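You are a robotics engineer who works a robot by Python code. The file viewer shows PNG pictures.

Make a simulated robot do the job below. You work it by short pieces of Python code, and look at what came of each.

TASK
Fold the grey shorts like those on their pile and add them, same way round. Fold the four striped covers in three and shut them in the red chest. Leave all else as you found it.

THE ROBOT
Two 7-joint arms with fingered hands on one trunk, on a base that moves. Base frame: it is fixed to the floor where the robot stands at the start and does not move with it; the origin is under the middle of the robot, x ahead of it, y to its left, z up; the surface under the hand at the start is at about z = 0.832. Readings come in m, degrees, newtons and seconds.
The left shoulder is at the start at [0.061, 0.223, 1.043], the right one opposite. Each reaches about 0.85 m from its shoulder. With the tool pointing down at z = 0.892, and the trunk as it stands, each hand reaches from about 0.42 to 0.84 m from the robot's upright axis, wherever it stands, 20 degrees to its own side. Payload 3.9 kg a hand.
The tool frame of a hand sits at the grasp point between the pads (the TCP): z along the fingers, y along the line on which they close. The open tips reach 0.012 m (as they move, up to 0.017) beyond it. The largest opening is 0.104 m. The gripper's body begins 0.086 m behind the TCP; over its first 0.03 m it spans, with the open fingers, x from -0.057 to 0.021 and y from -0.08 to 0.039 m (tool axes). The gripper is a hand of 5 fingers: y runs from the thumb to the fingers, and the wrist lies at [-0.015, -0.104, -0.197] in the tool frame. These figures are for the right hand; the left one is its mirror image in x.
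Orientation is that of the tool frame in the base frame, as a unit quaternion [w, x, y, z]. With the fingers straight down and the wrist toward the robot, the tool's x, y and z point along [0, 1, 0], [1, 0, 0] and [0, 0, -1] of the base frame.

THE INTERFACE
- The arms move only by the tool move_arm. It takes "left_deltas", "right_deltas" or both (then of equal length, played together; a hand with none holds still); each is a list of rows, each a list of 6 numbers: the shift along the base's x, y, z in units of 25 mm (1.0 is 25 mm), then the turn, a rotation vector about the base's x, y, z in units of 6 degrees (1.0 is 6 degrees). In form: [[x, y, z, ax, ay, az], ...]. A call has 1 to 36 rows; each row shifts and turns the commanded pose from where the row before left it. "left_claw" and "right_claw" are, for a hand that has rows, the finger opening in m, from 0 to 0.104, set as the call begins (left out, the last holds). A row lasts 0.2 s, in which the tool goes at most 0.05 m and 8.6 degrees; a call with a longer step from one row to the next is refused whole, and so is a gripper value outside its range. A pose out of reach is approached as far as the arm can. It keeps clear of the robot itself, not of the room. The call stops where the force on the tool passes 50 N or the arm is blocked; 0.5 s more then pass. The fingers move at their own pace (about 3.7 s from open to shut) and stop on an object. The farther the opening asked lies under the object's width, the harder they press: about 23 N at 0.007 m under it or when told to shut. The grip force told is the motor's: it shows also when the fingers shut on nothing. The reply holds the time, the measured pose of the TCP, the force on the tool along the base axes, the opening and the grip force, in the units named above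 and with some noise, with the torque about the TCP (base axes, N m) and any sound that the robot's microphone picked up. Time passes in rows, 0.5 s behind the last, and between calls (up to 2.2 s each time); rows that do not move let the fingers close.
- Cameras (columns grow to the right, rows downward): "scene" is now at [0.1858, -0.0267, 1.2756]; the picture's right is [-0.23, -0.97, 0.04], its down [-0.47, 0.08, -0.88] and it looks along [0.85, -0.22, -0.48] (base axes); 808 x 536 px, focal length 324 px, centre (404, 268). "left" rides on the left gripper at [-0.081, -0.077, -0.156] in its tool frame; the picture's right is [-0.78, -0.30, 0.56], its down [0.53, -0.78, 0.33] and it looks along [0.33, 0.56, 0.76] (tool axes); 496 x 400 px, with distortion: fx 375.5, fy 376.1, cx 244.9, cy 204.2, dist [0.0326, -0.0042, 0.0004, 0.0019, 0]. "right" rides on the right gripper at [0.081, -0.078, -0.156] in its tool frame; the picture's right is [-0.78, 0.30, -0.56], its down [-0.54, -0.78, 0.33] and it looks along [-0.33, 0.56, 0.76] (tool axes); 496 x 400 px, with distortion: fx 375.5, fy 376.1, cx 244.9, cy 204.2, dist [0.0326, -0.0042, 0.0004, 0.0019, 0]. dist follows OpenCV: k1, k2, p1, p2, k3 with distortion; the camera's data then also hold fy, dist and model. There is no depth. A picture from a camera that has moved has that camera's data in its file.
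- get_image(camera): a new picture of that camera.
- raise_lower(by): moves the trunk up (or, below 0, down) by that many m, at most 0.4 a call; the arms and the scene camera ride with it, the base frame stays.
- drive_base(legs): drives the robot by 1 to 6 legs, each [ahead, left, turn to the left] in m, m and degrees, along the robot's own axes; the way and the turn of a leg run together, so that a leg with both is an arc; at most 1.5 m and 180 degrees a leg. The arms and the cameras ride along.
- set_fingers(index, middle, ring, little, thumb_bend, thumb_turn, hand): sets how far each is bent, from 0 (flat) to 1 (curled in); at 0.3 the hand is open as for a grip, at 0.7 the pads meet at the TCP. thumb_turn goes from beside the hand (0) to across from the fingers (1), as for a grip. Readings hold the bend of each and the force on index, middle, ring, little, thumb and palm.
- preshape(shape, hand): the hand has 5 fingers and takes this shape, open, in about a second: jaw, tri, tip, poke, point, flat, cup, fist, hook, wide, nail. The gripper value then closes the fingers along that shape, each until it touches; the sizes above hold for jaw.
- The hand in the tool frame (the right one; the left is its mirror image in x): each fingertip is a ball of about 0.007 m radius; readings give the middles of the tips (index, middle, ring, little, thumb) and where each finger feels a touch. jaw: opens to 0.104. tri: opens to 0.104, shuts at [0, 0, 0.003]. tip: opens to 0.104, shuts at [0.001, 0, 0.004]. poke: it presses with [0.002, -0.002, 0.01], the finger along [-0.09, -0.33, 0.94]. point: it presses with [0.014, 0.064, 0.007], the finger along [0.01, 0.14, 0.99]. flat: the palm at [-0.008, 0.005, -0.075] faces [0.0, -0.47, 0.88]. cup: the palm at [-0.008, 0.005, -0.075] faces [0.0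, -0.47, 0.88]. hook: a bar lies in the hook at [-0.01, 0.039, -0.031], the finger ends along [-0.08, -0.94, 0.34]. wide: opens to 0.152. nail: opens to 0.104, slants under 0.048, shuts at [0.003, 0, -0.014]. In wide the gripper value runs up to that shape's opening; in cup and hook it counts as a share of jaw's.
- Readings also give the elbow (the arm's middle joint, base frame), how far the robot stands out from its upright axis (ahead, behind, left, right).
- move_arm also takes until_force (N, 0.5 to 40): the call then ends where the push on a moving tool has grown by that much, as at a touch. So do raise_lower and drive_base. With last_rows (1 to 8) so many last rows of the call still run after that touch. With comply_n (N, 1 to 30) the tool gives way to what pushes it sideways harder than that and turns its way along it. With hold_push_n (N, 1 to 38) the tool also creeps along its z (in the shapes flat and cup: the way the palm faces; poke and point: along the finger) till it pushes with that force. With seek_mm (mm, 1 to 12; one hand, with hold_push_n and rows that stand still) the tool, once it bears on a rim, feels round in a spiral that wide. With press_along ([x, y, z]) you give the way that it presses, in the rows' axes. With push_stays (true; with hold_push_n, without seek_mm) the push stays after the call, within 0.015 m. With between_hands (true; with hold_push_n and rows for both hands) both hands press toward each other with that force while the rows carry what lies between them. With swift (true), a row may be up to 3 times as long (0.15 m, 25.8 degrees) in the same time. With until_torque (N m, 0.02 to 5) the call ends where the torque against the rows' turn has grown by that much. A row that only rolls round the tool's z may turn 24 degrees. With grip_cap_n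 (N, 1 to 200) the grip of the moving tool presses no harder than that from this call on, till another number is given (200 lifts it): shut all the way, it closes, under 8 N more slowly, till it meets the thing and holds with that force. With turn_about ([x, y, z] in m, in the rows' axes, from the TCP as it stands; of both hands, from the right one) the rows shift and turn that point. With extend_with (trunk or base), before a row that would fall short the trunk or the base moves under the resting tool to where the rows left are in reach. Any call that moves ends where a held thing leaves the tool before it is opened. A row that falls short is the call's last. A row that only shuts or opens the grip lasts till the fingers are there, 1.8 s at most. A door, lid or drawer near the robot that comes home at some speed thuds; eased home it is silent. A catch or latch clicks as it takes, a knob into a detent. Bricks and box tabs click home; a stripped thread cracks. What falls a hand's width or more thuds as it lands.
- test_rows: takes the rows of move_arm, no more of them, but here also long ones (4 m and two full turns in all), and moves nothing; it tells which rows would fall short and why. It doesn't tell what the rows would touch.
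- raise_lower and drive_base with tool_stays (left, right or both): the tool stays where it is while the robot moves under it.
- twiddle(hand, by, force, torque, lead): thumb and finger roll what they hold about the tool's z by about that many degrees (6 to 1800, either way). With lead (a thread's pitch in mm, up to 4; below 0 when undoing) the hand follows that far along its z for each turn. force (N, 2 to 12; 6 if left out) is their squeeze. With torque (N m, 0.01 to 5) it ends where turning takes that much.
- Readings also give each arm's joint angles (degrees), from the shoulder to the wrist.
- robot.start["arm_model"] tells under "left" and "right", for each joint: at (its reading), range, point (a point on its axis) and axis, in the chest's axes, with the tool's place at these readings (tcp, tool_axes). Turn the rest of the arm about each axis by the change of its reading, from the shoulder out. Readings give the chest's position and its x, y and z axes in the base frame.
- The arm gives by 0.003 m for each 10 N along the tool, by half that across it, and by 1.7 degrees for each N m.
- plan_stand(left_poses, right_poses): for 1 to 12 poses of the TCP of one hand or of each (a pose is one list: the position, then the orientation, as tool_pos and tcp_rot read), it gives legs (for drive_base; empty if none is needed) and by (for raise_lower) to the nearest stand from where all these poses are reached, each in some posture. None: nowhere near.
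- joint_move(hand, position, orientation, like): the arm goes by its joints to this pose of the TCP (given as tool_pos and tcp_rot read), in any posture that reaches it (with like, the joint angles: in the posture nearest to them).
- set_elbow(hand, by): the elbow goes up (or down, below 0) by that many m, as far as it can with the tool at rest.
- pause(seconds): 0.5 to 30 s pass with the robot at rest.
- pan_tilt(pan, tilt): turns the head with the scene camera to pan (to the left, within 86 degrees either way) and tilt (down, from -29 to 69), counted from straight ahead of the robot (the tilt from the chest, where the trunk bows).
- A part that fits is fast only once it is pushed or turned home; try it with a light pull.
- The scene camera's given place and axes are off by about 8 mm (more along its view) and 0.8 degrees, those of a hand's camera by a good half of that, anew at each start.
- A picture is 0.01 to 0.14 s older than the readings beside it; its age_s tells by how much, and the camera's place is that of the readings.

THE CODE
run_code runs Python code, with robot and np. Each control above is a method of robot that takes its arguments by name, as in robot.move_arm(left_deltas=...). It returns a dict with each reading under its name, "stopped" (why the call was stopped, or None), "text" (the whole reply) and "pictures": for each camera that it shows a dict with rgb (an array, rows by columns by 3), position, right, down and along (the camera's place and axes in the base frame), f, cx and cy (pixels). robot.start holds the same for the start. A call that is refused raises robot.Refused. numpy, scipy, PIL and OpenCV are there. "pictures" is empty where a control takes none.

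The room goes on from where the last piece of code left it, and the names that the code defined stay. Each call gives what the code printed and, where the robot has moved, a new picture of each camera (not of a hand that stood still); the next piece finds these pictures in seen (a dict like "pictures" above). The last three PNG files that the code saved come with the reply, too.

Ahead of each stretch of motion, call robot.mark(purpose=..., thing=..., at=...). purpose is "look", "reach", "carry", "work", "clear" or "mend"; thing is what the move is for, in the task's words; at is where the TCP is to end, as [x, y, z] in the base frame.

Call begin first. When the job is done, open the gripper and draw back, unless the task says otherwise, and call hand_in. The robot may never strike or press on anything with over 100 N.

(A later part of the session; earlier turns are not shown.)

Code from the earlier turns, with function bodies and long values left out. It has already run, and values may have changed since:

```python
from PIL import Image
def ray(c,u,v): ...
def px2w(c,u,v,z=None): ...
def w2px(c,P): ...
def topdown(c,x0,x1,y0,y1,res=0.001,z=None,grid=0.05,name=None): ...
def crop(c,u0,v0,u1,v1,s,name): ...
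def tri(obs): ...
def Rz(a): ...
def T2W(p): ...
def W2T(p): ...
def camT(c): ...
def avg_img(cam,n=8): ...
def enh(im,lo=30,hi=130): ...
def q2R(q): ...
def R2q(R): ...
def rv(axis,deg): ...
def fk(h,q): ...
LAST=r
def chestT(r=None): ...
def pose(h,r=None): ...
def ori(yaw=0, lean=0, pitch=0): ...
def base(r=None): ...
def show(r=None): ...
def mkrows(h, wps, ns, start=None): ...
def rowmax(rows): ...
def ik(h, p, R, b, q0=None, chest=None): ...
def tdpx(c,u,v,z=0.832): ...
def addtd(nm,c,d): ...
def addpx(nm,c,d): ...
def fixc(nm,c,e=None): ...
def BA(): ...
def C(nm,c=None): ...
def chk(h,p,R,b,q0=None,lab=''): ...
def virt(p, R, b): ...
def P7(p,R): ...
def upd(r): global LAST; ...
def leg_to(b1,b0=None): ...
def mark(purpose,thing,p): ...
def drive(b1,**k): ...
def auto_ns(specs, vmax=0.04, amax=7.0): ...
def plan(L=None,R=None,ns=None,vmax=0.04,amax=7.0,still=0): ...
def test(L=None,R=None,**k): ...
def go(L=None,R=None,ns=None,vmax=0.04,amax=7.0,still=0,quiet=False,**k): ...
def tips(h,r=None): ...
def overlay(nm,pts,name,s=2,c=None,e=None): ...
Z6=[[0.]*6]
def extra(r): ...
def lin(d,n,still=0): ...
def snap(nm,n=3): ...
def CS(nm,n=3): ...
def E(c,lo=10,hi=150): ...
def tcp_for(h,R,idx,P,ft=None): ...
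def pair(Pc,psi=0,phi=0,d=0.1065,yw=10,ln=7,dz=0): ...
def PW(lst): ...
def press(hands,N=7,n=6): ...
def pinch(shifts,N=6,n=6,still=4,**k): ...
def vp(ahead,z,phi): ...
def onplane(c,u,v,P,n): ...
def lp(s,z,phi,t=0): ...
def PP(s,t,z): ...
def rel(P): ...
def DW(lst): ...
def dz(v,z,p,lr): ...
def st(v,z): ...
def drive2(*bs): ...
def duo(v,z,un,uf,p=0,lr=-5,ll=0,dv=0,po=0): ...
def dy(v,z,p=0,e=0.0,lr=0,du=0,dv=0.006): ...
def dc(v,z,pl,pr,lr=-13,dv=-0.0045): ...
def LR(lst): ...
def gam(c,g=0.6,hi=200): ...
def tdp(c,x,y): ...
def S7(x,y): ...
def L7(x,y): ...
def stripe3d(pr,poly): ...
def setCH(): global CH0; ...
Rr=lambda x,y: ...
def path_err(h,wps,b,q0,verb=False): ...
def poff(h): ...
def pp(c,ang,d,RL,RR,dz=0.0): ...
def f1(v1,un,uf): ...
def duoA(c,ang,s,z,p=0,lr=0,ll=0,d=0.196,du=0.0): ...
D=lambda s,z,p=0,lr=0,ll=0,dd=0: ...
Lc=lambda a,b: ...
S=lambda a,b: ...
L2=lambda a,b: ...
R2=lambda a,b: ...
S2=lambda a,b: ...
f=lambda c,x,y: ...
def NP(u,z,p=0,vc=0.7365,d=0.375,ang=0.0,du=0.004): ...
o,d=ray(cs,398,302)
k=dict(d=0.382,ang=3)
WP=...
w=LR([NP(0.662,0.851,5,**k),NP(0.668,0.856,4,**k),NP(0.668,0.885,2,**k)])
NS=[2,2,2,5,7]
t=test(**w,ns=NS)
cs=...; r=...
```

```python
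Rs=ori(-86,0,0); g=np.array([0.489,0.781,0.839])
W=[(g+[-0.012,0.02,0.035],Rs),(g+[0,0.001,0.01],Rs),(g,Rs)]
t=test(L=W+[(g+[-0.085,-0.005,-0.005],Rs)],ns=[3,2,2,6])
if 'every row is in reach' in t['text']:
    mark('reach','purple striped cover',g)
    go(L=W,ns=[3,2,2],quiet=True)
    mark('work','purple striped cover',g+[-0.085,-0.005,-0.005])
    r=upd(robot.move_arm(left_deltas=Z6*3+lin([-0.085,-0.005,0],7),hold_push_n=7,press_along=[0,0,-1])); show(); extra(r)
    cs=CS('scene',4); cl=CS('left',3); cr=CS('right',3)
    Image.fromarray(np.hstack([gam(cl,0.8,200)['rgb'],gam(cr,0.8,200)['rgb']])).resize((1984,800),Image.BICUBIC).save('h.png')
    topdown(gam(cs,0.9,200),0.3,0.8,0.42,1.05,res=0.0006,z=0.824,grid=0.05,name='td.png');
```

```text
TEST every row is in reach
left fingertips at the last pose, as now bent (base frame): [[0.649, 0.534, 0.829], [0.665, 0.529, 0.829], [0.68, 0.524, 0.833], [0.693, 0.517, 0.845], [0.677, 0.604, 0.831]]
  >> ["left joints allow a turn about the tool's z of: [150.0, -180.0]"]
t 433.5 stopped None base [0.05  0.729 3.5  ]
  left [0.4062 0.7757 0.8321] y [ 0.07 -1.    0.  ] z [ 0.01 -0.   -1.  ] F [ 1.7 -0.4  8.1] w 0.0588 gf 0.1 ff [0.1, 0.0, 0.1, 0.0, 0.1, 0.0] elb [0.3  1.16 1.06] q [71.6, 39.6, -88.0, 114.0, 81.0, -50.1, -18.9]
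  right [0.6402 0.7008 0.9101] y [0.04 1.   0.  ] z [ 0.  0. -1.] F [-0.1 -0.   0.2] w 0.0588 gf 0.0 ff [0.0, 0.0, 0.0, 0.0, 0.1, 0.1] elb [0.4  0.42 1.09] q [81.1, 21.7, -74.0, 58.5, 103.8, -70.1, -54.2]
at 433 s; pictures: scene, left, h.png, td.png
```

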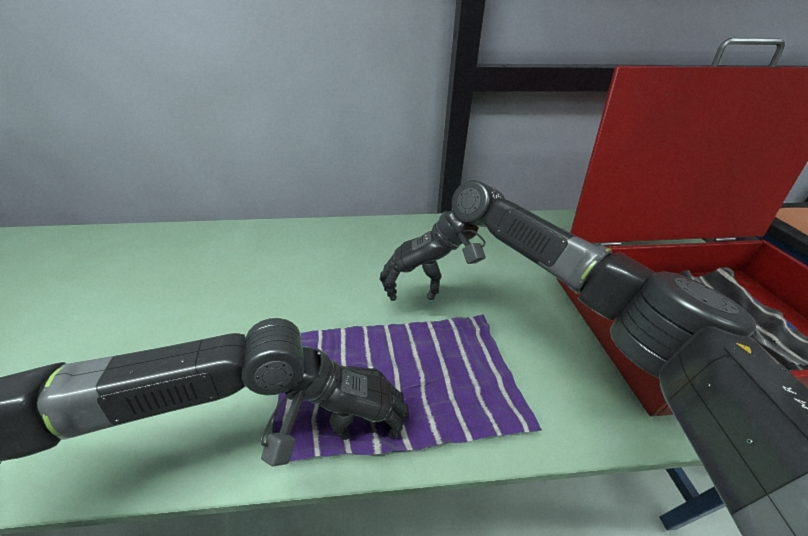

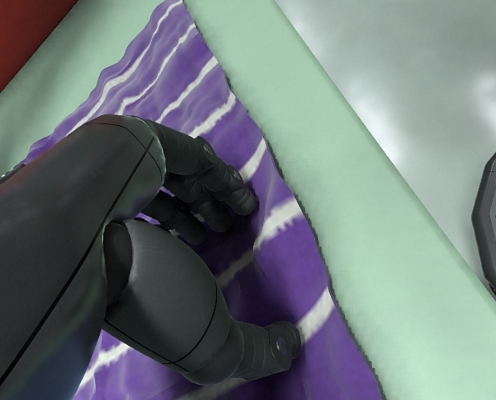

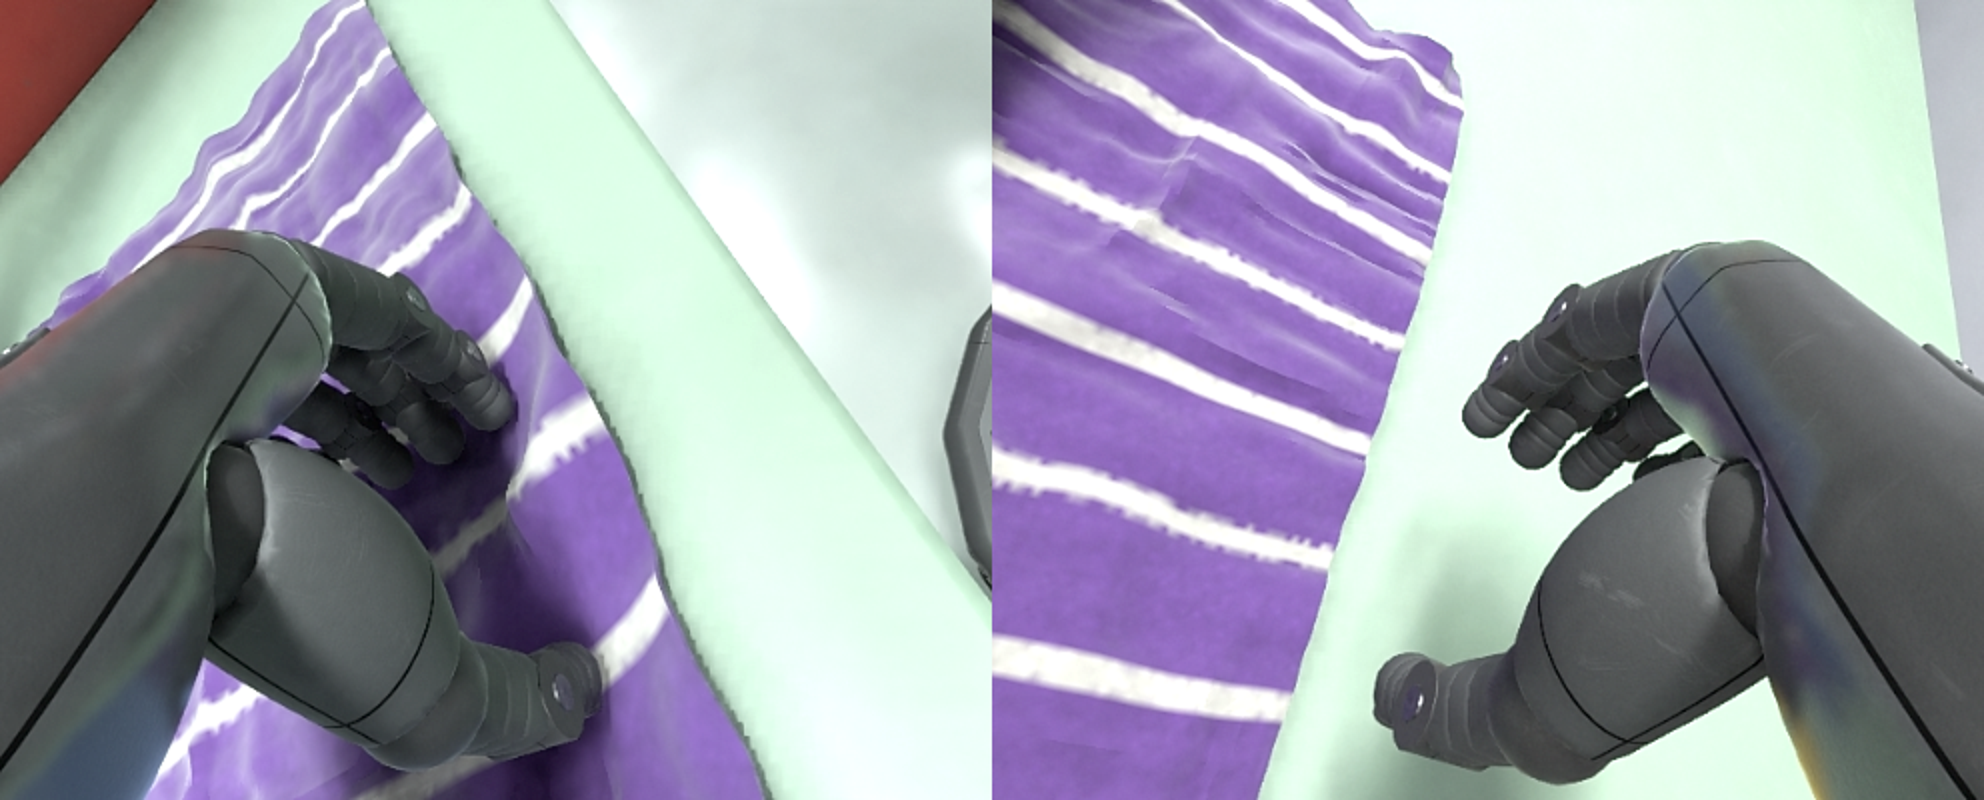

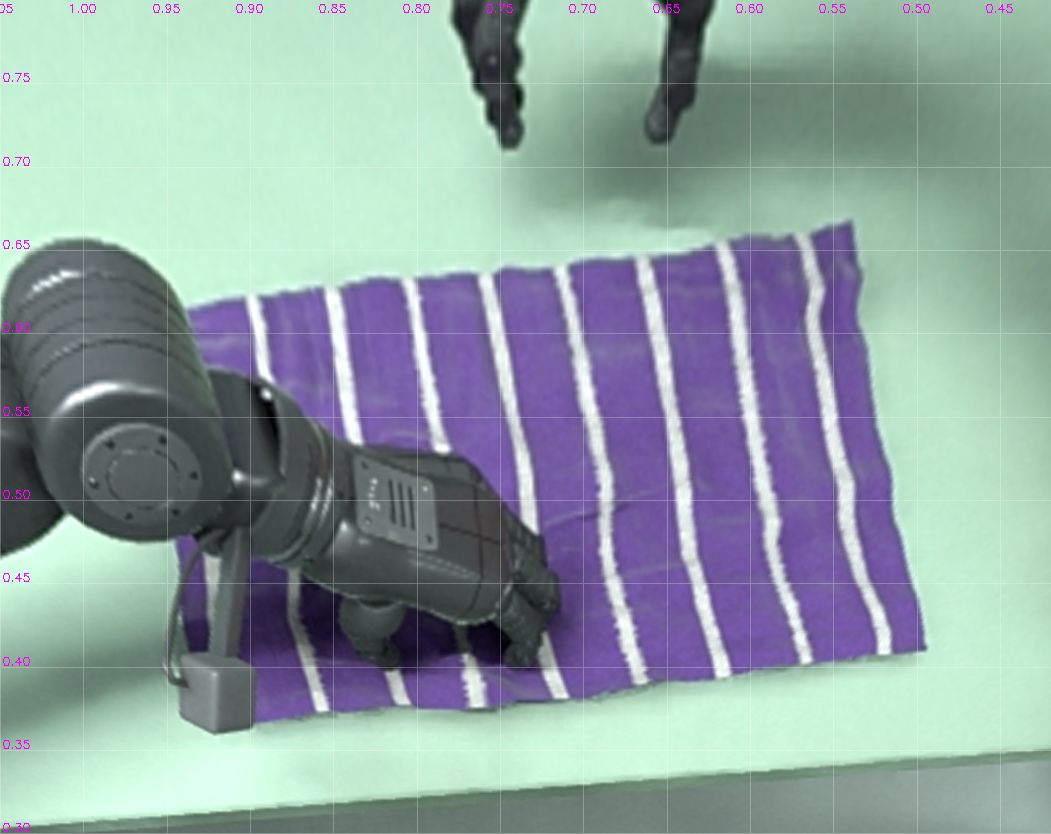

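```python
gr=np.array([0.598,0.807,0.838]); Rr0=ori(98,0,0)
W=[(gr+[0.008,-0.02,0.04],ori(96,0,0)),(gr+[0,-0.001,0.012],Rr0),(gr,Rr0)]
pl,Rl=pose('left')
cB=((pl[0]+gr[0])/2,(pl[1]+gr[1])/2); aB=np.degrees(np.arctan2(gr[1]-pl[1],gr[0]-pl[0])); dB=np.hypot(*(gr-pl)[:2]); print(cB,aB,dB)
def D2(s,z,p=0,lr=0,a=None,du=0.0):
    c=np.array(cB)+Rz(np.radians(6.0))[:2,:2]@np.array([du,s])
    (p1,R1),(p2,R2)=duoA(c,aB if a is None else a,0,z,p,lr,0,dB)
    return (p1,Rz(np.radians(-4))@R1),(p2,Rz(np.radians(-1))@R2)
wl=LR([D2(-0.015,0.872),D2(-0.10,1.0,0,-3,8)])
w2=LR([D2(-0.104,0.978,2,-3,8),D2(-0.073,0.94,5,-5,7.5),D2(0.007,0.873,12,-8,7),D2(0.075,0.843,18,-12,6.5)])
print(path_err('left',wl['L']+w2['L'],base(),LAST['left_joint angles'])[0],path_err('right',W+wl['R']+w2['R'],base(),LAST['right_joint angles'])[0])
t=test(R=W,ns=[4,2,2])
if 'every row is in reach' in t['text']:
    mark('reach','purple striped cover',gr)
    go(R=W,ns=[4,2,2],quiet=True)
    press(['left','right'],9,5)
    r=pinch({'left':[0,0,0],'right':[0,0,0]},N=9,n=6,still=3)
    mark('work','purple striped cover',wl['L'][-1][0])
    r=go(**wl,ns=[3,6],still=2)
    cs=CS('scene',3); crop(gam(cs,0.7,200),280,200,580,490,4,'s.png')
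    cl=CS('left',3); cr=CS('right',3)
    Image.fromarray(np.hstack([gam(cl,0.8,200)['rgb'],gam(cr,0.8,200)['rgb']])).resize((1984,800),Image.BICUBIC).save('h.png')
```

```text
(np.float64(0.5021075646500692), np.float64(0.7913253823332325)) 9.28349033726171 0.19433016025661062
1.9325738894640667e-07 3.570303599109245e-07
TEST every row is in reach
right fingertips at the last pose, as now bent (base frame): [[0.86, 0.562, 0.834], [0.876, 0.558, 0.834], [0.892, 0.555, 0.838], [0.908, 0.553, 0.851], [0.847, 0.488, 0.835]]
  >> ["right joints allow a turn about the tool's z of: [170.0, -20.0]"]
t 436.9 stopped None base [0.05  0.729 3.5  ]
  left [0.4053 0.7755 0.8323] y [ 0.07 -1.    0.  ] z [ 0. -0. -1.] F [ 0.2 -0.1 10.2] w 0.061 gf 0.0 ff [0.0, 0.1, 0.0, 0.0, 0.0, 0.0] elb [0.3  1.16 1.06] q [71.6, 39.4, -88.0, 113.8, 81.2, -50.2, -18.9]
  right [0.5977 0.8081 0.8319] y [-0.13  0.99  0.  ] z [ 0.01  0.   -1.  ] F [-0.3 -0.9  8.8] w 0.0592 gf 0.1 ff [0.0, 0.0, 0.1, 0.1, 0.0, 0.1] elb [0.4  0.5  1.06] q [74.7, 7.7, -77.0, 51.4, 100.8, -64.9, -60.3]
  >> ['left_mean force: [0.19, -0.71, 8.95]', 'right_mean force: [-0.4, -0.26, 4.95]']
t 441.9 stopped None base [0.05  0.729 3.6  ]
  left [0.4062 0.7765 0.8327] y [ 0.07 -1.    0.01] z [ 0.   -0.01 -1.  ] F [1.6 0.6 8.4] w 0.0 gf 22.9 ff [0.0, 0.0, 0.0, 0.0, 0.1, 0.1] elb [0.3  1.16 1.06] q [71.7, 39.5, -87.9, 113.7, 81.5, -50.2, -19.2]
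  right [0.5982 0.8071 0.8325] y [-0.13  0.99 -0.  ] z [-0. -0. -1.] F [-1.4 -1.1  9.8] w 0.0 gf 22.9 ff [0.0, 0.0, 0.0, 0.0, 0.1, 0.1] elb [0.4  0.5  1.06] q [74.8, 7.4, -76.9, 50.7, 101.0, -65.6, -60.3]
  >> ['left_mean force: [1.56, 0.17, 8.81]', 'right_mean force: [-1.14, -1.02, 8.8]']
t 445.1 stopped None base [0.05  0.729 3.5  ]
  left [0.4147 0.6777 0.9952] y [ 0.07 -1.   -0.01] z [-0.01  0.01 -1.  ] F [ 0.7 -0.1 -0.4] w 0.0 gf 22.9 ff [0.1, 0.0, 0.0, 0.0, 0.0, 0.1] elb [0.37 1.07 1.14] q [89.4, 21.6, -78.4, 108.7, 91.7, -64.4, -2.5]
  right [0.6079 0.7062 0.9946] y [-0.13  0.99  0.  ] z [ 0.05  0.01 -1.  ] F [-0.9 -0.1  0.3] w 0.0 gf 22.7 ff [0.1, 0.0, 0.0, 0.0, 0.0, 0.1] elb [0.4  0.41 1.13] q [87.0, 24.2, -70.5, 67.9, 105.7, -78.3, -53.2]
  >> ['left_mean force: [0.63, -0.51, -0.25]', 'right_mean force: [-1.18, 0.15, 0.23]', "left joints allow a turn about the tool's z of: [160.0, -170.0]", "right joints allow a turn about the tool's z of: [210.0, -50.0]"]
at 446 s; pictures: scene, right, left, s.png, h.png
```

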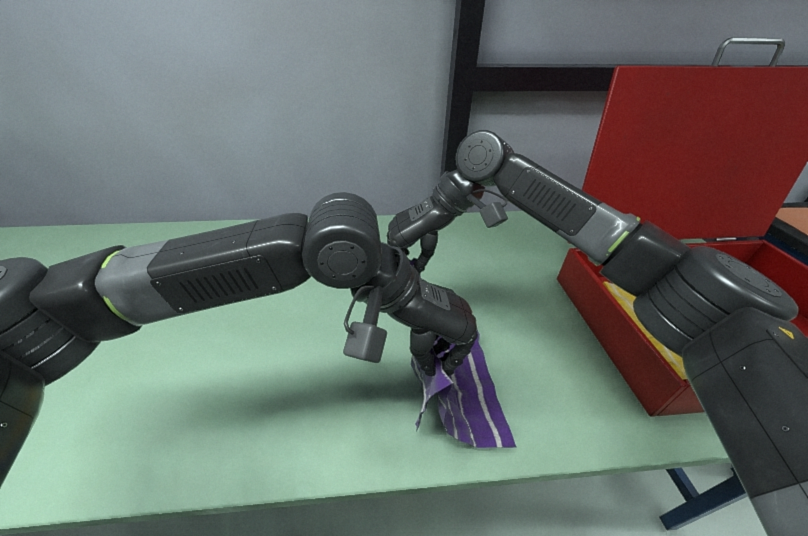

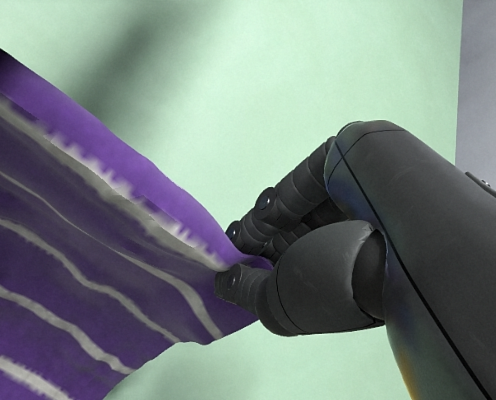

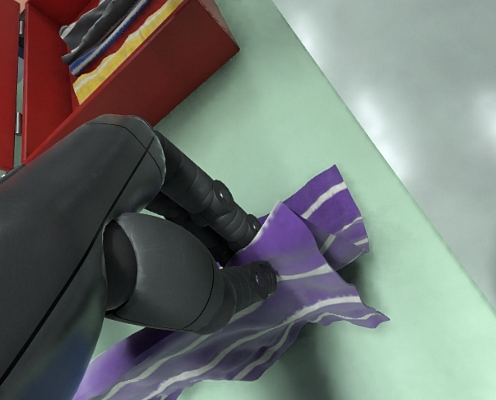

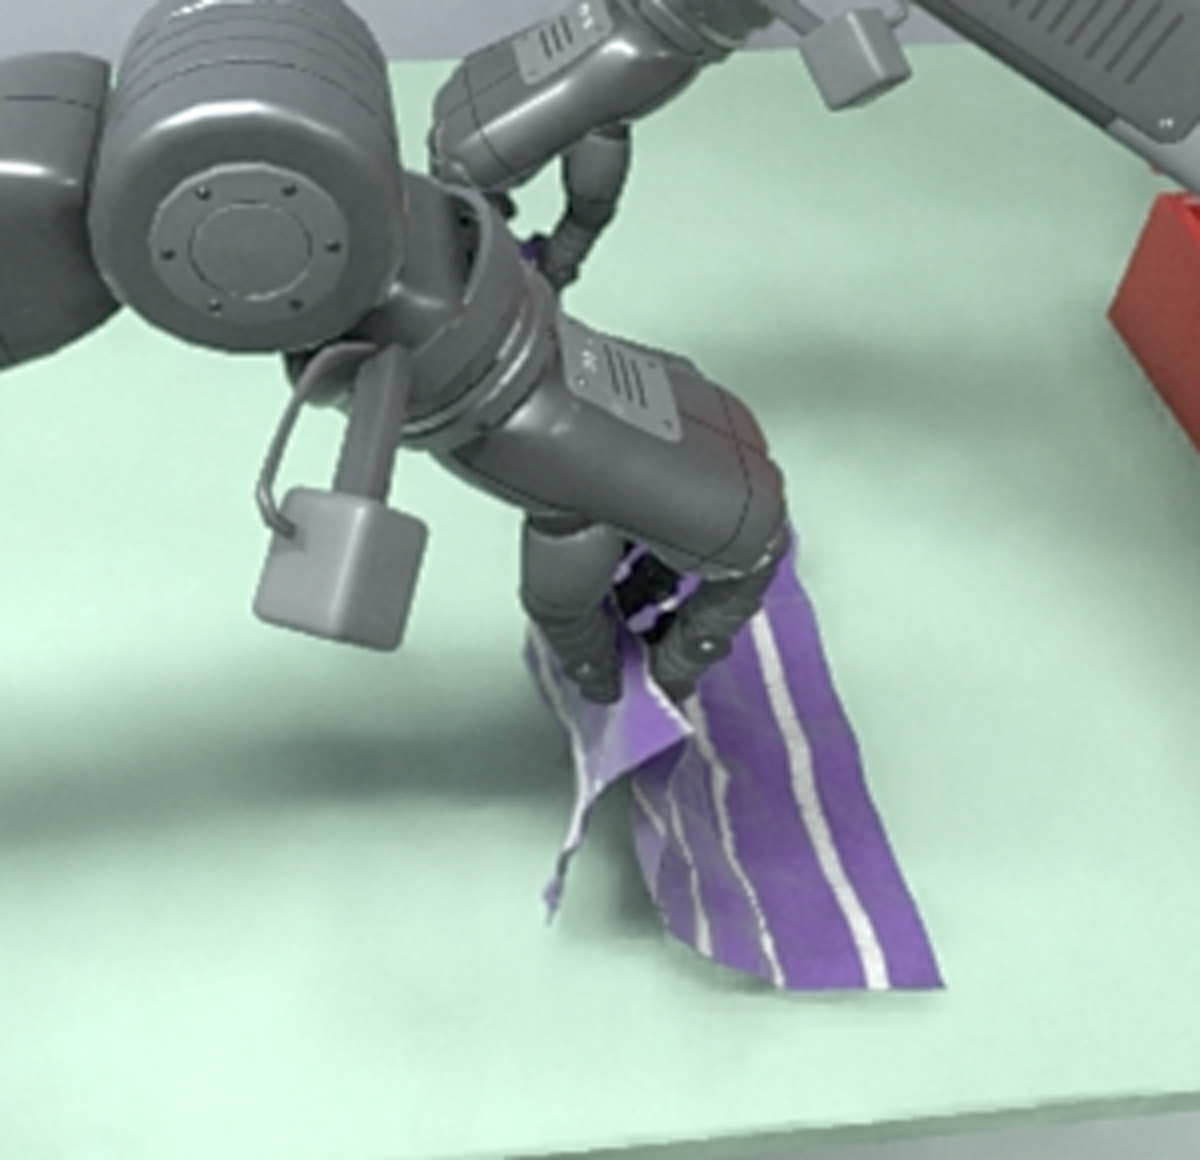

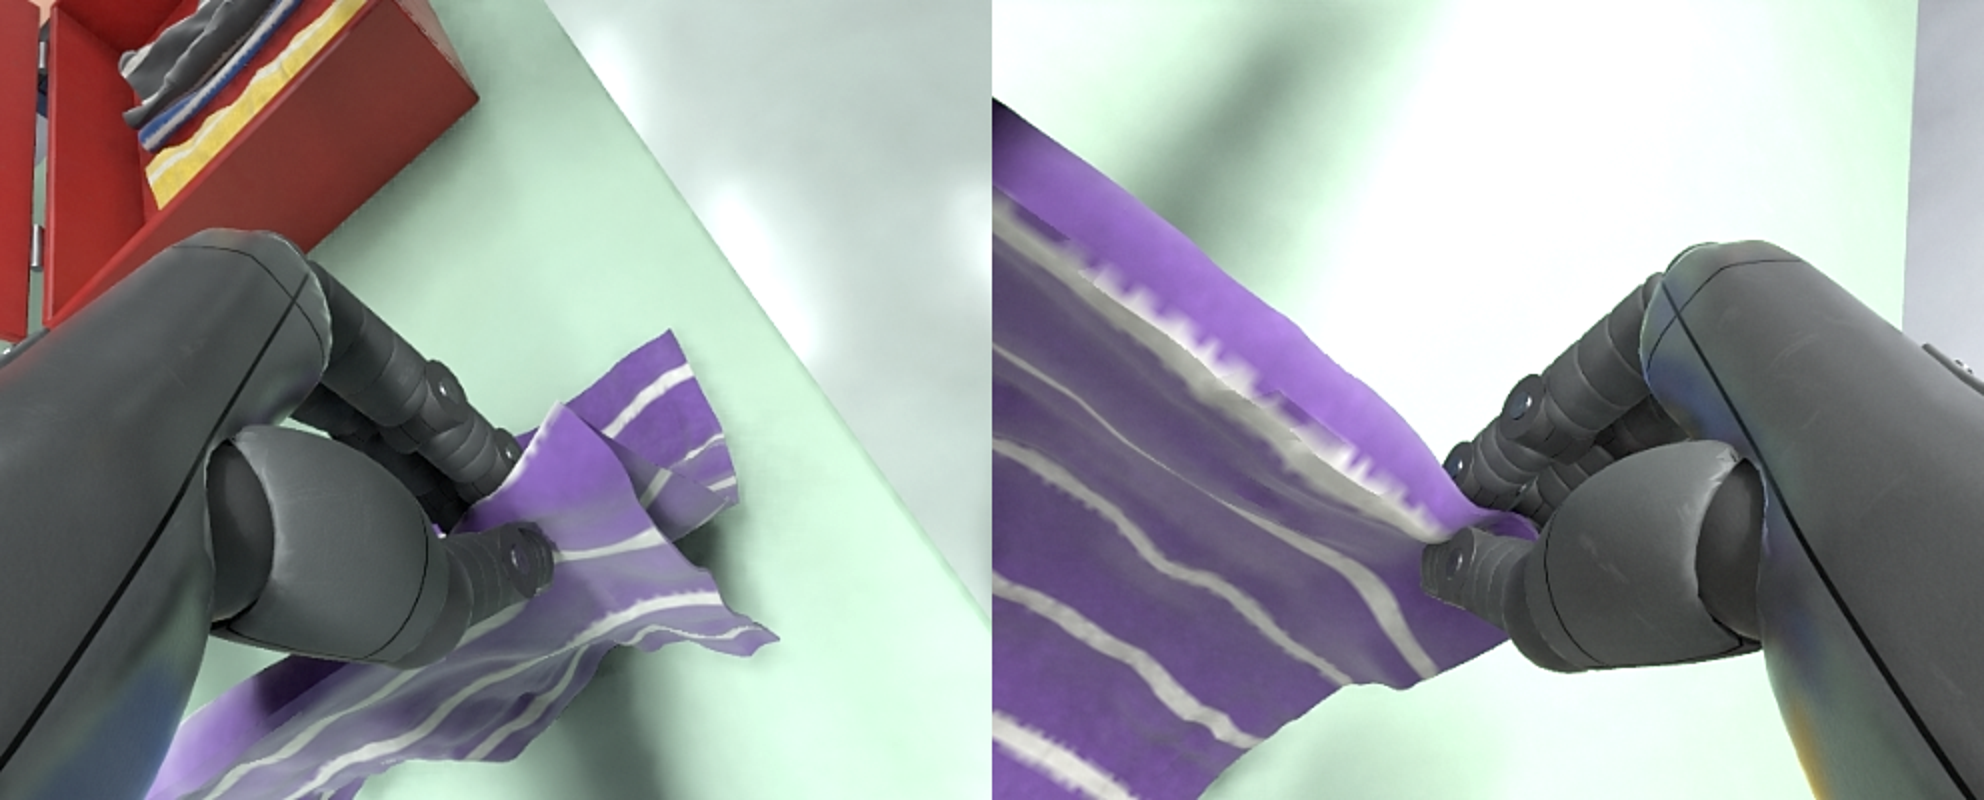

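```python
P,e=tri([(cs,417.2,429.5),(cl,389,319)]); print(P,e)
P2,e=tri([(cs,280+945/4,200+988/4),(cl,335,165)]); print('right end near corner',P2,e)
```

```text
[0.38961027 0.70222286 0.87567598] [array([ 0.2, -0.1]), array([0.3, 0.3])]
right end near corner [0.38331173 0.54399593 0.8289873 ] [array([ 0.4, -0.7]), array([1.2, 0.3])]
at 446 s; pictures: none, as the robot has not moved
```

```python
w2=LR([D2(-0.10,0.975,2,-3,8),D2(-0.078,0.947,4,-4,7.5),D2(-0.025,0.918,8,-6,7),D2(0.035,0.872,13,-9,6.5),D2(0.085,0.844,18,-12,6.5)])
NS=[2,2,3,3,3]; t=test(**w2,ns=NS)
if 'every row is in reach' in t['text']:
    mark('work','purple striped cover',w2['L'][-1][0])
    r=go(**w2,ns=NS,quiet=True)
    w=LR([D2(0.092,0.847,18,-12,6.5),D2(0.098,0.862,16,-12,6.5),D2(0.07,0.905,8,-6,6.5)])
    mark('clear','purple striped cover',w['L'][-1][0])
    r=go(**w,ns=[3,2,3],left_claw=0.06,right_claw=0.06)
    cs=CS('scene',3); cl=CS('left',3); cr=CS('right',3)
    Image.fromarray(np.hstack([gam(cl,0.8,200)['rgb'],gam(cr,0.8,200)['rgb']])).resize((1984,800),Image.BICUBIC).save('h.png')
    topdown(gam(cs,0.9,200),0.3,0.8,0.5,1.05,res=0.0006,z=0.828,name='td.png');
```

```text
TEST every row is in reach
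left fingertips at the last pose, as now bent (base frame): [[0.684, 0.649, 0.841], [0.699, 0.646, 0.841], [0.717, 0.644, 0.843], [0.733, 0.641, 0.856], [0.694, 0.66, 0.838]]
right fingertips at the last pose, as now bent (base frame): [[0.873, 0.605, 0.838], [0.891, 0.597, 0.843], [0.904, 0.593, 0.85], [0.919, 0.595, 0.864], [0.877, 0.594, 0.844]]
  >> ["left joints allow a turn about the tool's z of: [160.0, -20.0]", "right joints allow a turn about the tool's z of: [90.0, -20.0]"]
t 452.1 stopped None base [0.05  0.729 3.5  ]
  left [0.3978 0.8479 0.905 ] y [ 0.04 -0.99  0.14] z [ 0.01 -0.14 -0.99] F [-0.1 -0.2 -0.2] w 0.059 gf 0.0 ff [0.1, 0.1, 0.0, 0.0, 0.0, 0.0] elb [0.23 1.23 1.08] q [69.3, 56.1, -74.6, 119.9, 101.4, -54.0, -37.2]
  right [0.5918 0.8698 0.9054] y [-0.08  0.99 -0.14] z [ 0.12 -0.13 -0.98] F [-0.1 -0.   0.1] w 0.0592 gf 0.1 ff [0.1, 0.1, 0.0, 0.1, 0.1, 0.0] elb [0.41 0.55 1.11] q [85.0, 0.0, -81.9, 54.9, 92.8, -65.7, -42.0]
  >> ["left joints allow a turn about the tool's z of: [170.0, -160.0]", "right joints allow a turn about the tool's z of: [110.0, -20.0]"]
at 452 s; pictures: scene, right, left, h.png, td.png
```

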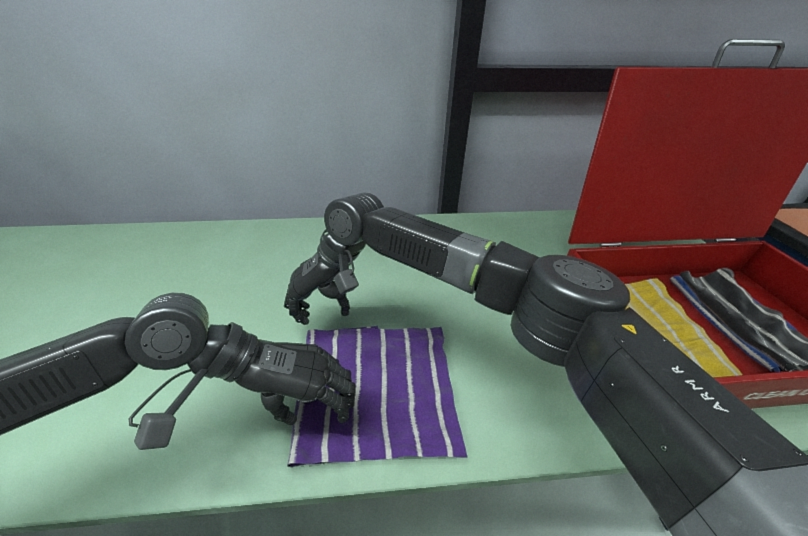

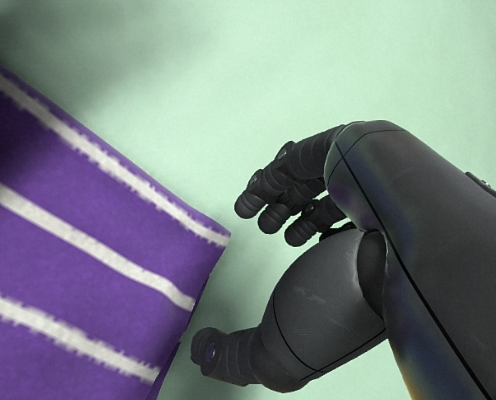

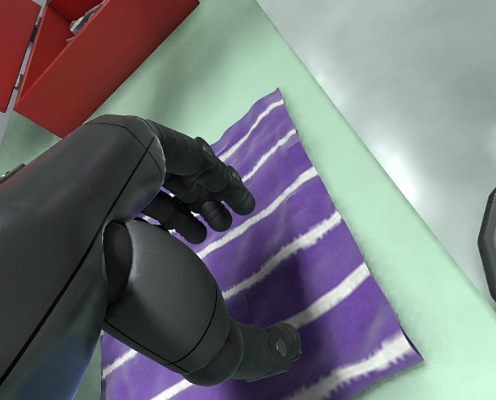

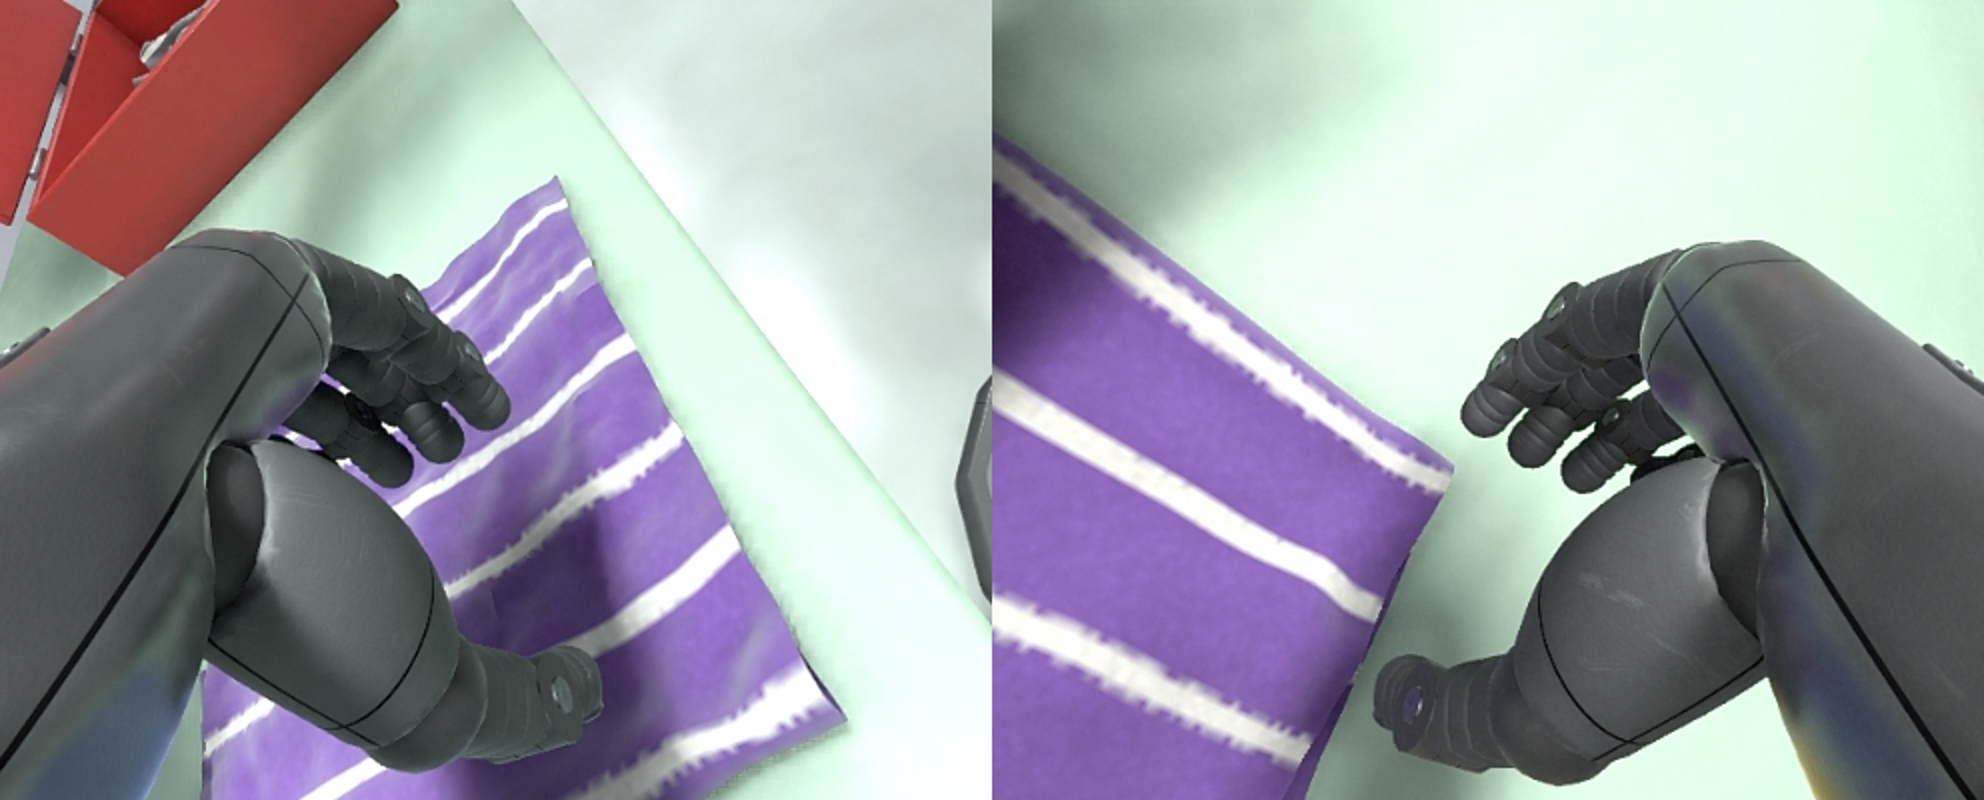

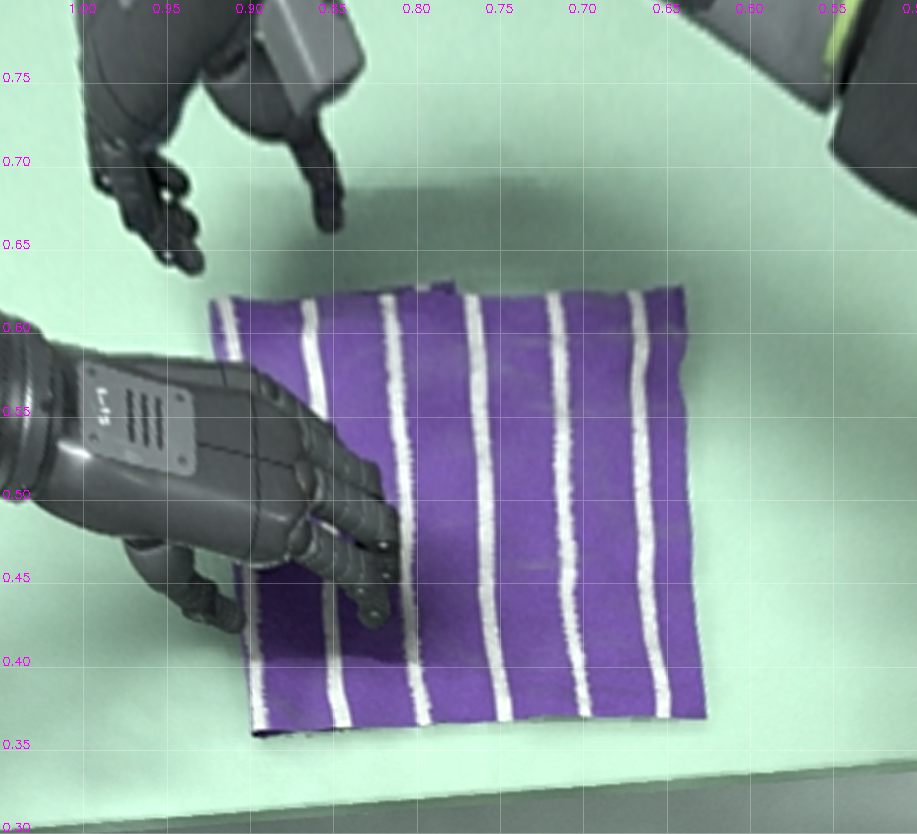

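```python
cB=(0.4925,0.773); aB=3.8; dB=0.194
D=lambda s,z,p=0,lr=0,ll=0,dd=0,du=0:duoA(cB,aB,s,z,p,lr,ll,dB+dd,du)
w=LR([D(0.03,0.885,3,-2),D(0.002,0.852),D(0,0.840)])
t=test(**w,ns=[3,2,2])
if 'every row is in reach' in t['text']:
    mark('reach','purple striped cover',w['L'][-1][0])
    go(**w,ns=[3,2,2],quiet=True)
    press(['left','right'],9,5)
    r=pinch({'left':[0,0,0],'right':[0,0,0]},N=9,n=6,still=3)
    w=LR([D(0,0.87),D(-0.005,0.96,0,-4,du=0.012),D(-0.02,1.10,0,-9,du=0.045)])
    mark('carry','purple striped cover',w['L'][-1][0])
    r=go(**w,ns=[3,3,4],still=2)
    cs=CS('scene',3); crop(gam(cs,0.7,200),260,150,540,420,4,'s.png')
    cl=CS('left',3); cr=CS('right',3)
    Image.fromarray(np.hstack([gam(cl,0.8,200)['rgb'],gam(cr,0.8,200)['rgb']])).resize((1984,800),Image.BICUBIC).save('h.png')
```

```text
TEST every row is in reach
left fingertips at the last pose, as now bent (base frame): [[0.637, 0.53, 0.836], [0.653, 0.525, 0.836], [0.669, 0.52, 0.839], [0.683, 0.512, 0.852], [0.666, 0.599, 0.837]]
right fingertips at the last pose, as now bent (base frame): [[0.844, 0.54, 0.836], [0.86, 0.535, 0.836], [0.877, 0.53, 0.839], [0.891, 0.526, 0.852], [0.826, 0.466, 0.837]]
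  >> ["left joints allow a turn about the tool's z of: [180.0, -100.0]", "right joints allow a turn about the tool's z of: [180.0, -40.0]"]
t 456.2 stopped None base [0.05  0.729 3.5  ]
  left [0.3955 0.7669 0.8322] y [ 0.07 -1.    0.  ] z [ 0. -0. -1.] F [-0.4  0.3 11.3] w 0.0602 gf 0.1 ff [0.0, 0.0, 0.0, 0.0, 0.1, 0.0] elb [0.3  1.15 1.04] q [68.9, 38.4, -85.3, 115.2, 78.3, -52.6, -16.6]
  right [0.5887 0.7809 0.8322] y [-0.07  1.    0.01] z [ 0.    0.01 -1.  ] F [ 0.2 -0.9  9.2] w 0.0594 gf 0.1 ff [0.0, 0.0, 0.0, 0.0, 0.0, 0.0] elb [0.4  0.46 1.05] q [73.2, 14.9, -76.9, 61.9, 98.6, -62.1, -53.2]
  >> ['left_mean force: [0.09, 0.34, 5.83]', 'right_mean force: [0.06, -0.38, 5.01]']
t 461.5 stopped None base [0.05  0.729 3.5  ]
  left [0.3959 0.7671 0.8327] y [ 0.07 -1.    0.  ] z [ 0. -0. -1.] F [-0.2  1.2  9.6] w 0.0 gf 22.8 ff [0.0, 0.0, 0.1, 0.0, 0.1, 0.0] elb [0.3  1.16 1.04] q [68.8, 38.4, -85.1, 115.2, 78.4, -52.6, -16.8]
  right [0.5891 0.7804 0.8329] y [-0.07  1.    0.  ] z [ 0.    0.01 -1.  ] F [-0.3 -1.5  8. ] w 0.0 gf 23.2 ff [0.0, 0.0, 0.0, 0.0, 0.0, 0.1] elb [0.4  0.46 1.05] q [73.4, 14.9, -77.0, 61.8, 98.4, -62.4, -53.0]
  >> ['left_mean force: [0.41, 1.02, 9.05]', 'right_mean force: [-1.42, -1.25, 8.97]']
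t 464.4 stopped None base [0.05  0.729 3.6  ]
  left [0.4416 0.7502 1.0958] y [ 0.06 -1.   -0.01] z [-0.    0.01 -1.  ] F [ 0.1 -0.2 -0.3] w 0.0 gf 23.5 ff [0.0, 0.0, 0.0, 0.0, 0.0, 0.0] elb [0.35 1.11 1.18] q [96.2, 29.1, -67.7, 103.2, 106.9, -76.7, -12.9]
  right [0.6352 0.7621 1.0959] y [-0.07  1.   -0.  ] z [ 0.15  0.01 -0.99] F [-0.5 -0.2 -0.3] w 0.0 gf 23.4 ff [0.0, 0.1, 0.0, 0.0, 0.0, 0.1] elb [0.41 0.47 1.19] q [98.3, 13.5, -69.2, 56.3, 103.5, -80.1, -48.8]
  >> ['left_mean force: [0.0, -0.03, 0.01]', 'right_mean force: [-0.27, -0.01, 0.07]', "left joints allow a turn about the tool's z of: [140.0, -210.0]", "right joints allow a turn about the tool's z of: [110.0, -30.0]"]
at 465 s; pictures: scene, right, left, s.png, h.png
```

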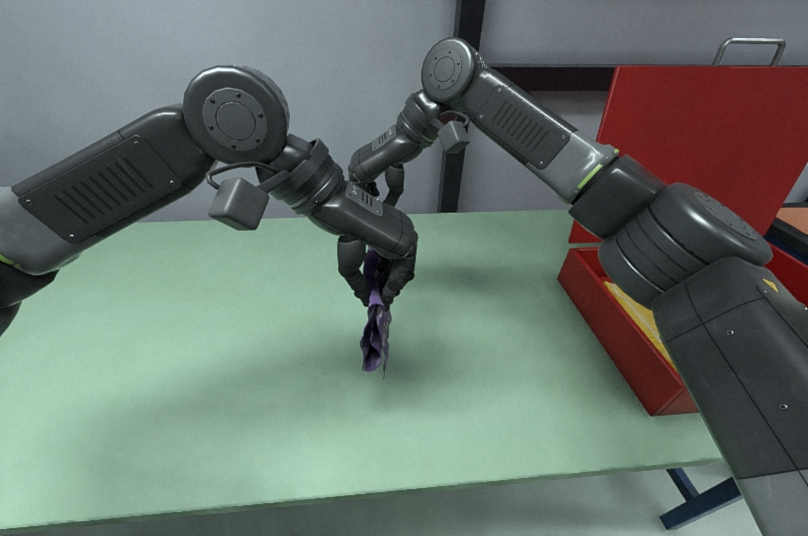

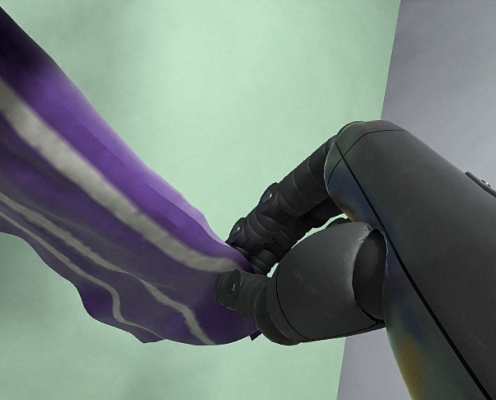

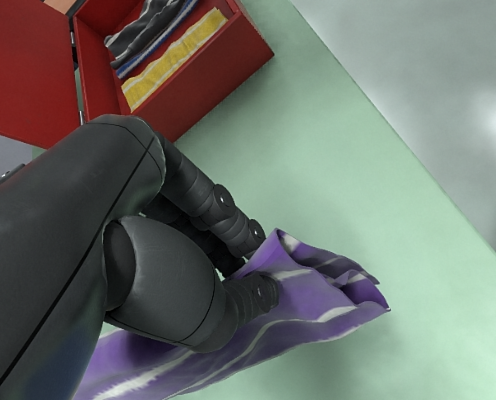

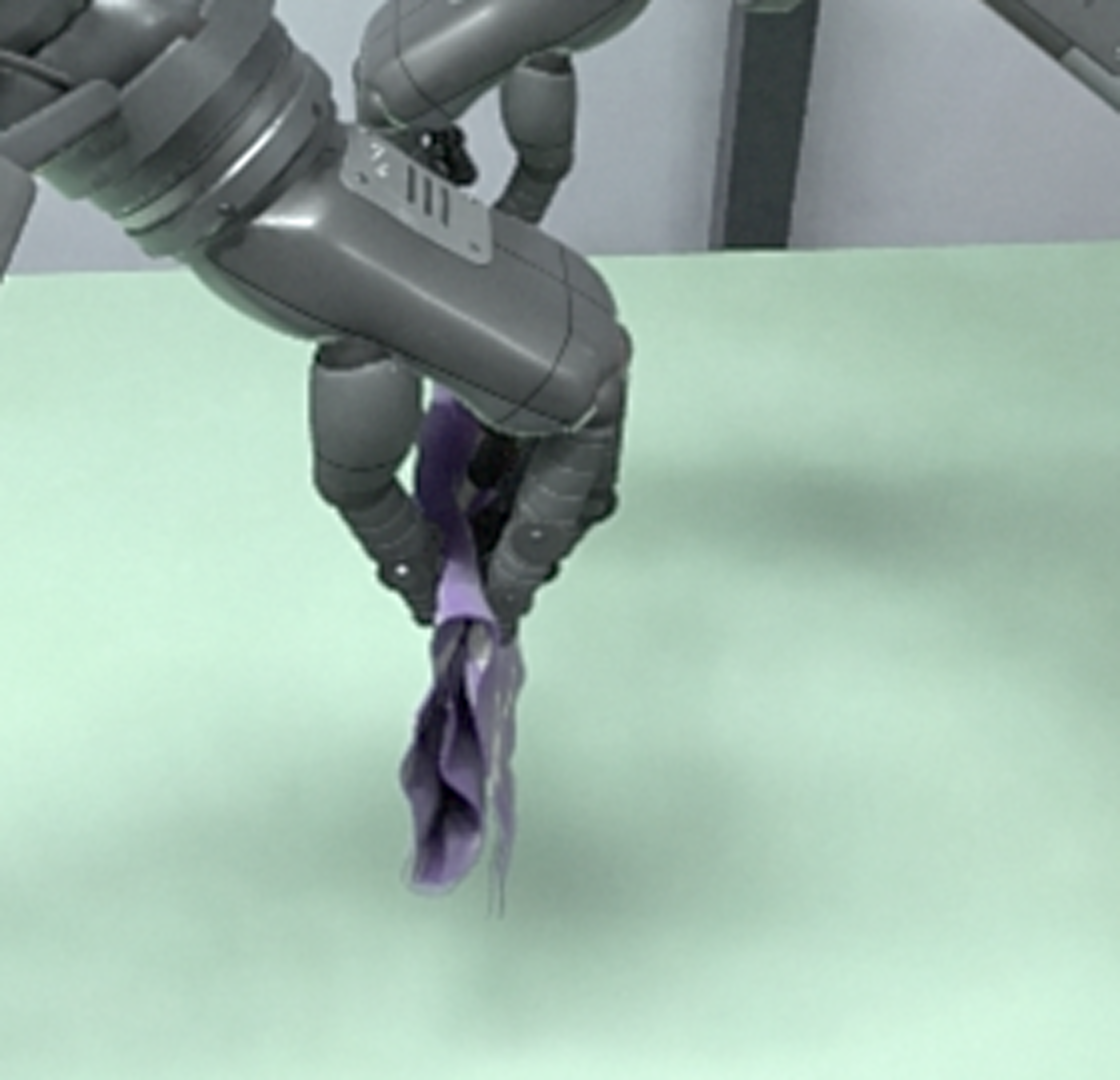

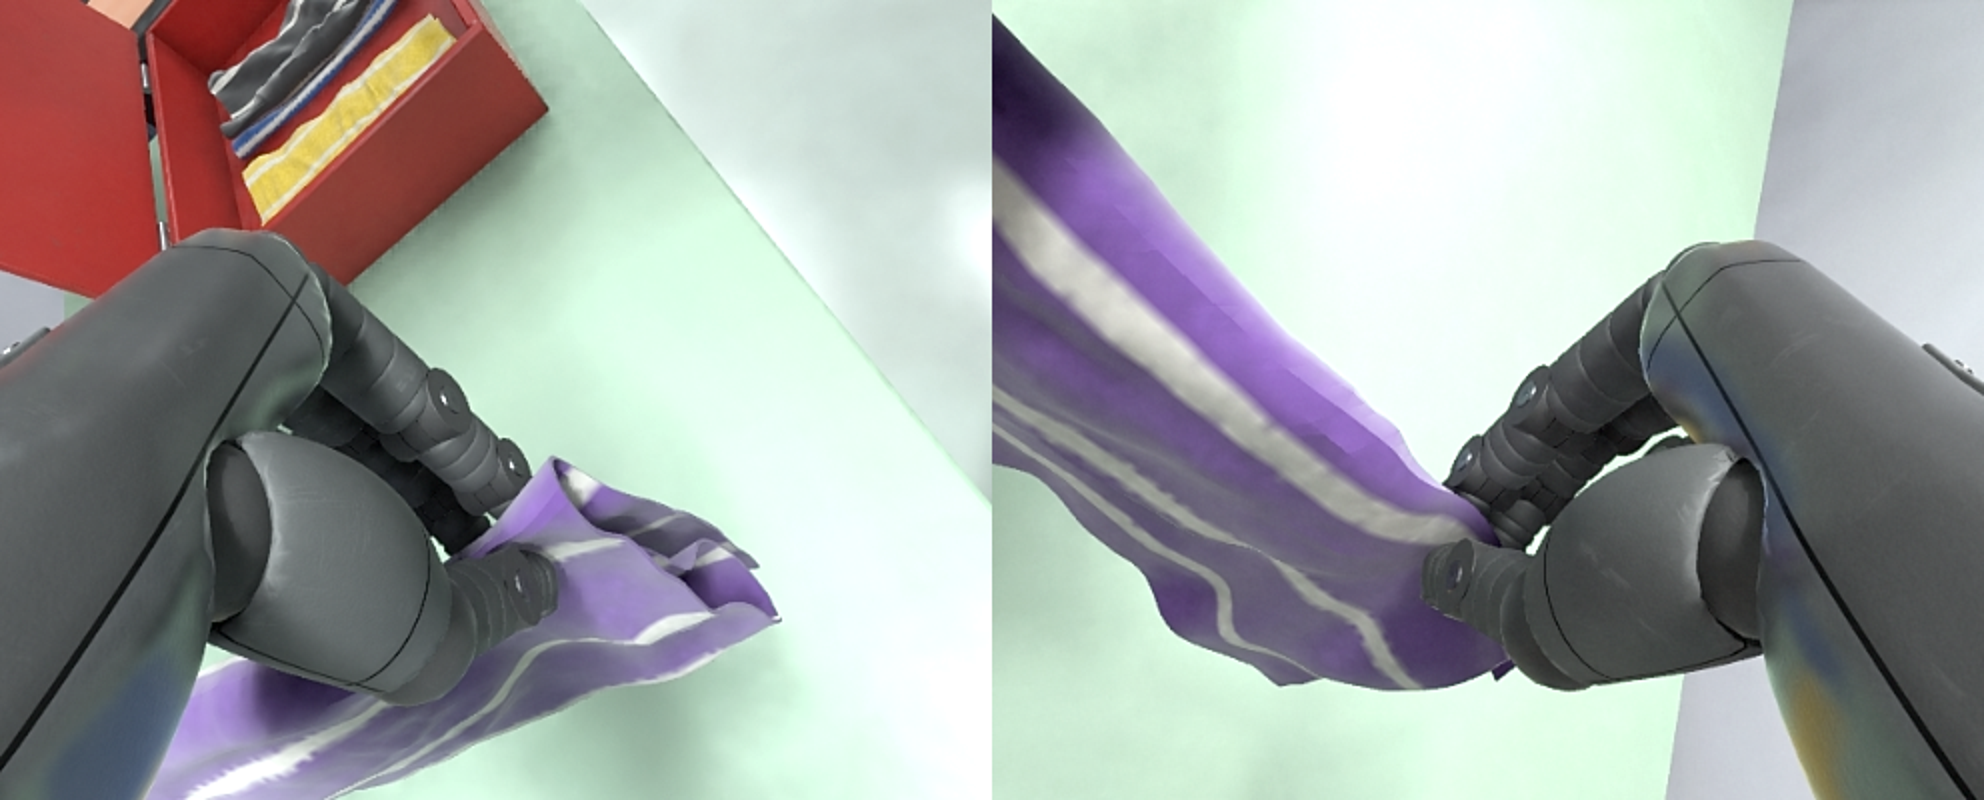

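```python
mark('carry','purple striped cover',[0.495,0.135,1.095])
r=drive((0.105,0.10,5.5)); show(); extra(r)
cs=CS('scene',4); crop(gam(cs,0.7,220),150,0,758,460,2,'s.png')
cl=CS('left',3); cr=CS('right',3)
Image.fromarray(np.hstack([gam(cl,0.8,220)['rgb'],gam(cr,0.8,220)['rgb']])).resize((1984,800),Image.BICUBIC).save('h.png')
topdown(gam(cs,0.7,220),0.35,0.9,-0.3,0.4,res=0.0006,z=0.918,name='td.png');
```

```text
t 468.8 stopped None base [0.106 0.106 5.9  ]
  left [0.4966 0.1423 1.0957] y [ 0.1  -0.99 -0.01] z [-0.    0.01 -1.  ] F [ 0.2 -0.1 -0.4] w 0.0 gf 23.0 ff [0.0, 0.0, 0.0, 0.1, 0.1, 0.1] elb [0.39 0.5  1.18] q [96.2, 29.1, -67.7, 103.2, 106.8, -76.7, -13.0]
  right [0.6891 0.1626 1.0959] y [-0.11  0.99 -0.01] z [ 0.15  0.01 -0.99] F [-0.2  0.1  0. ] w 0.0 gf 23.2 ff [0.0, 0.1, 0.0, 0.1, 0.0, 0.0] elb [ 0.48 -0.14  1.19] q [98.3, 13.6, -69.3, 56.4, 103.5, -80.1, -48.8]
at 470 s; pictures: scene, right, left, s.png, h.png, td.png
```

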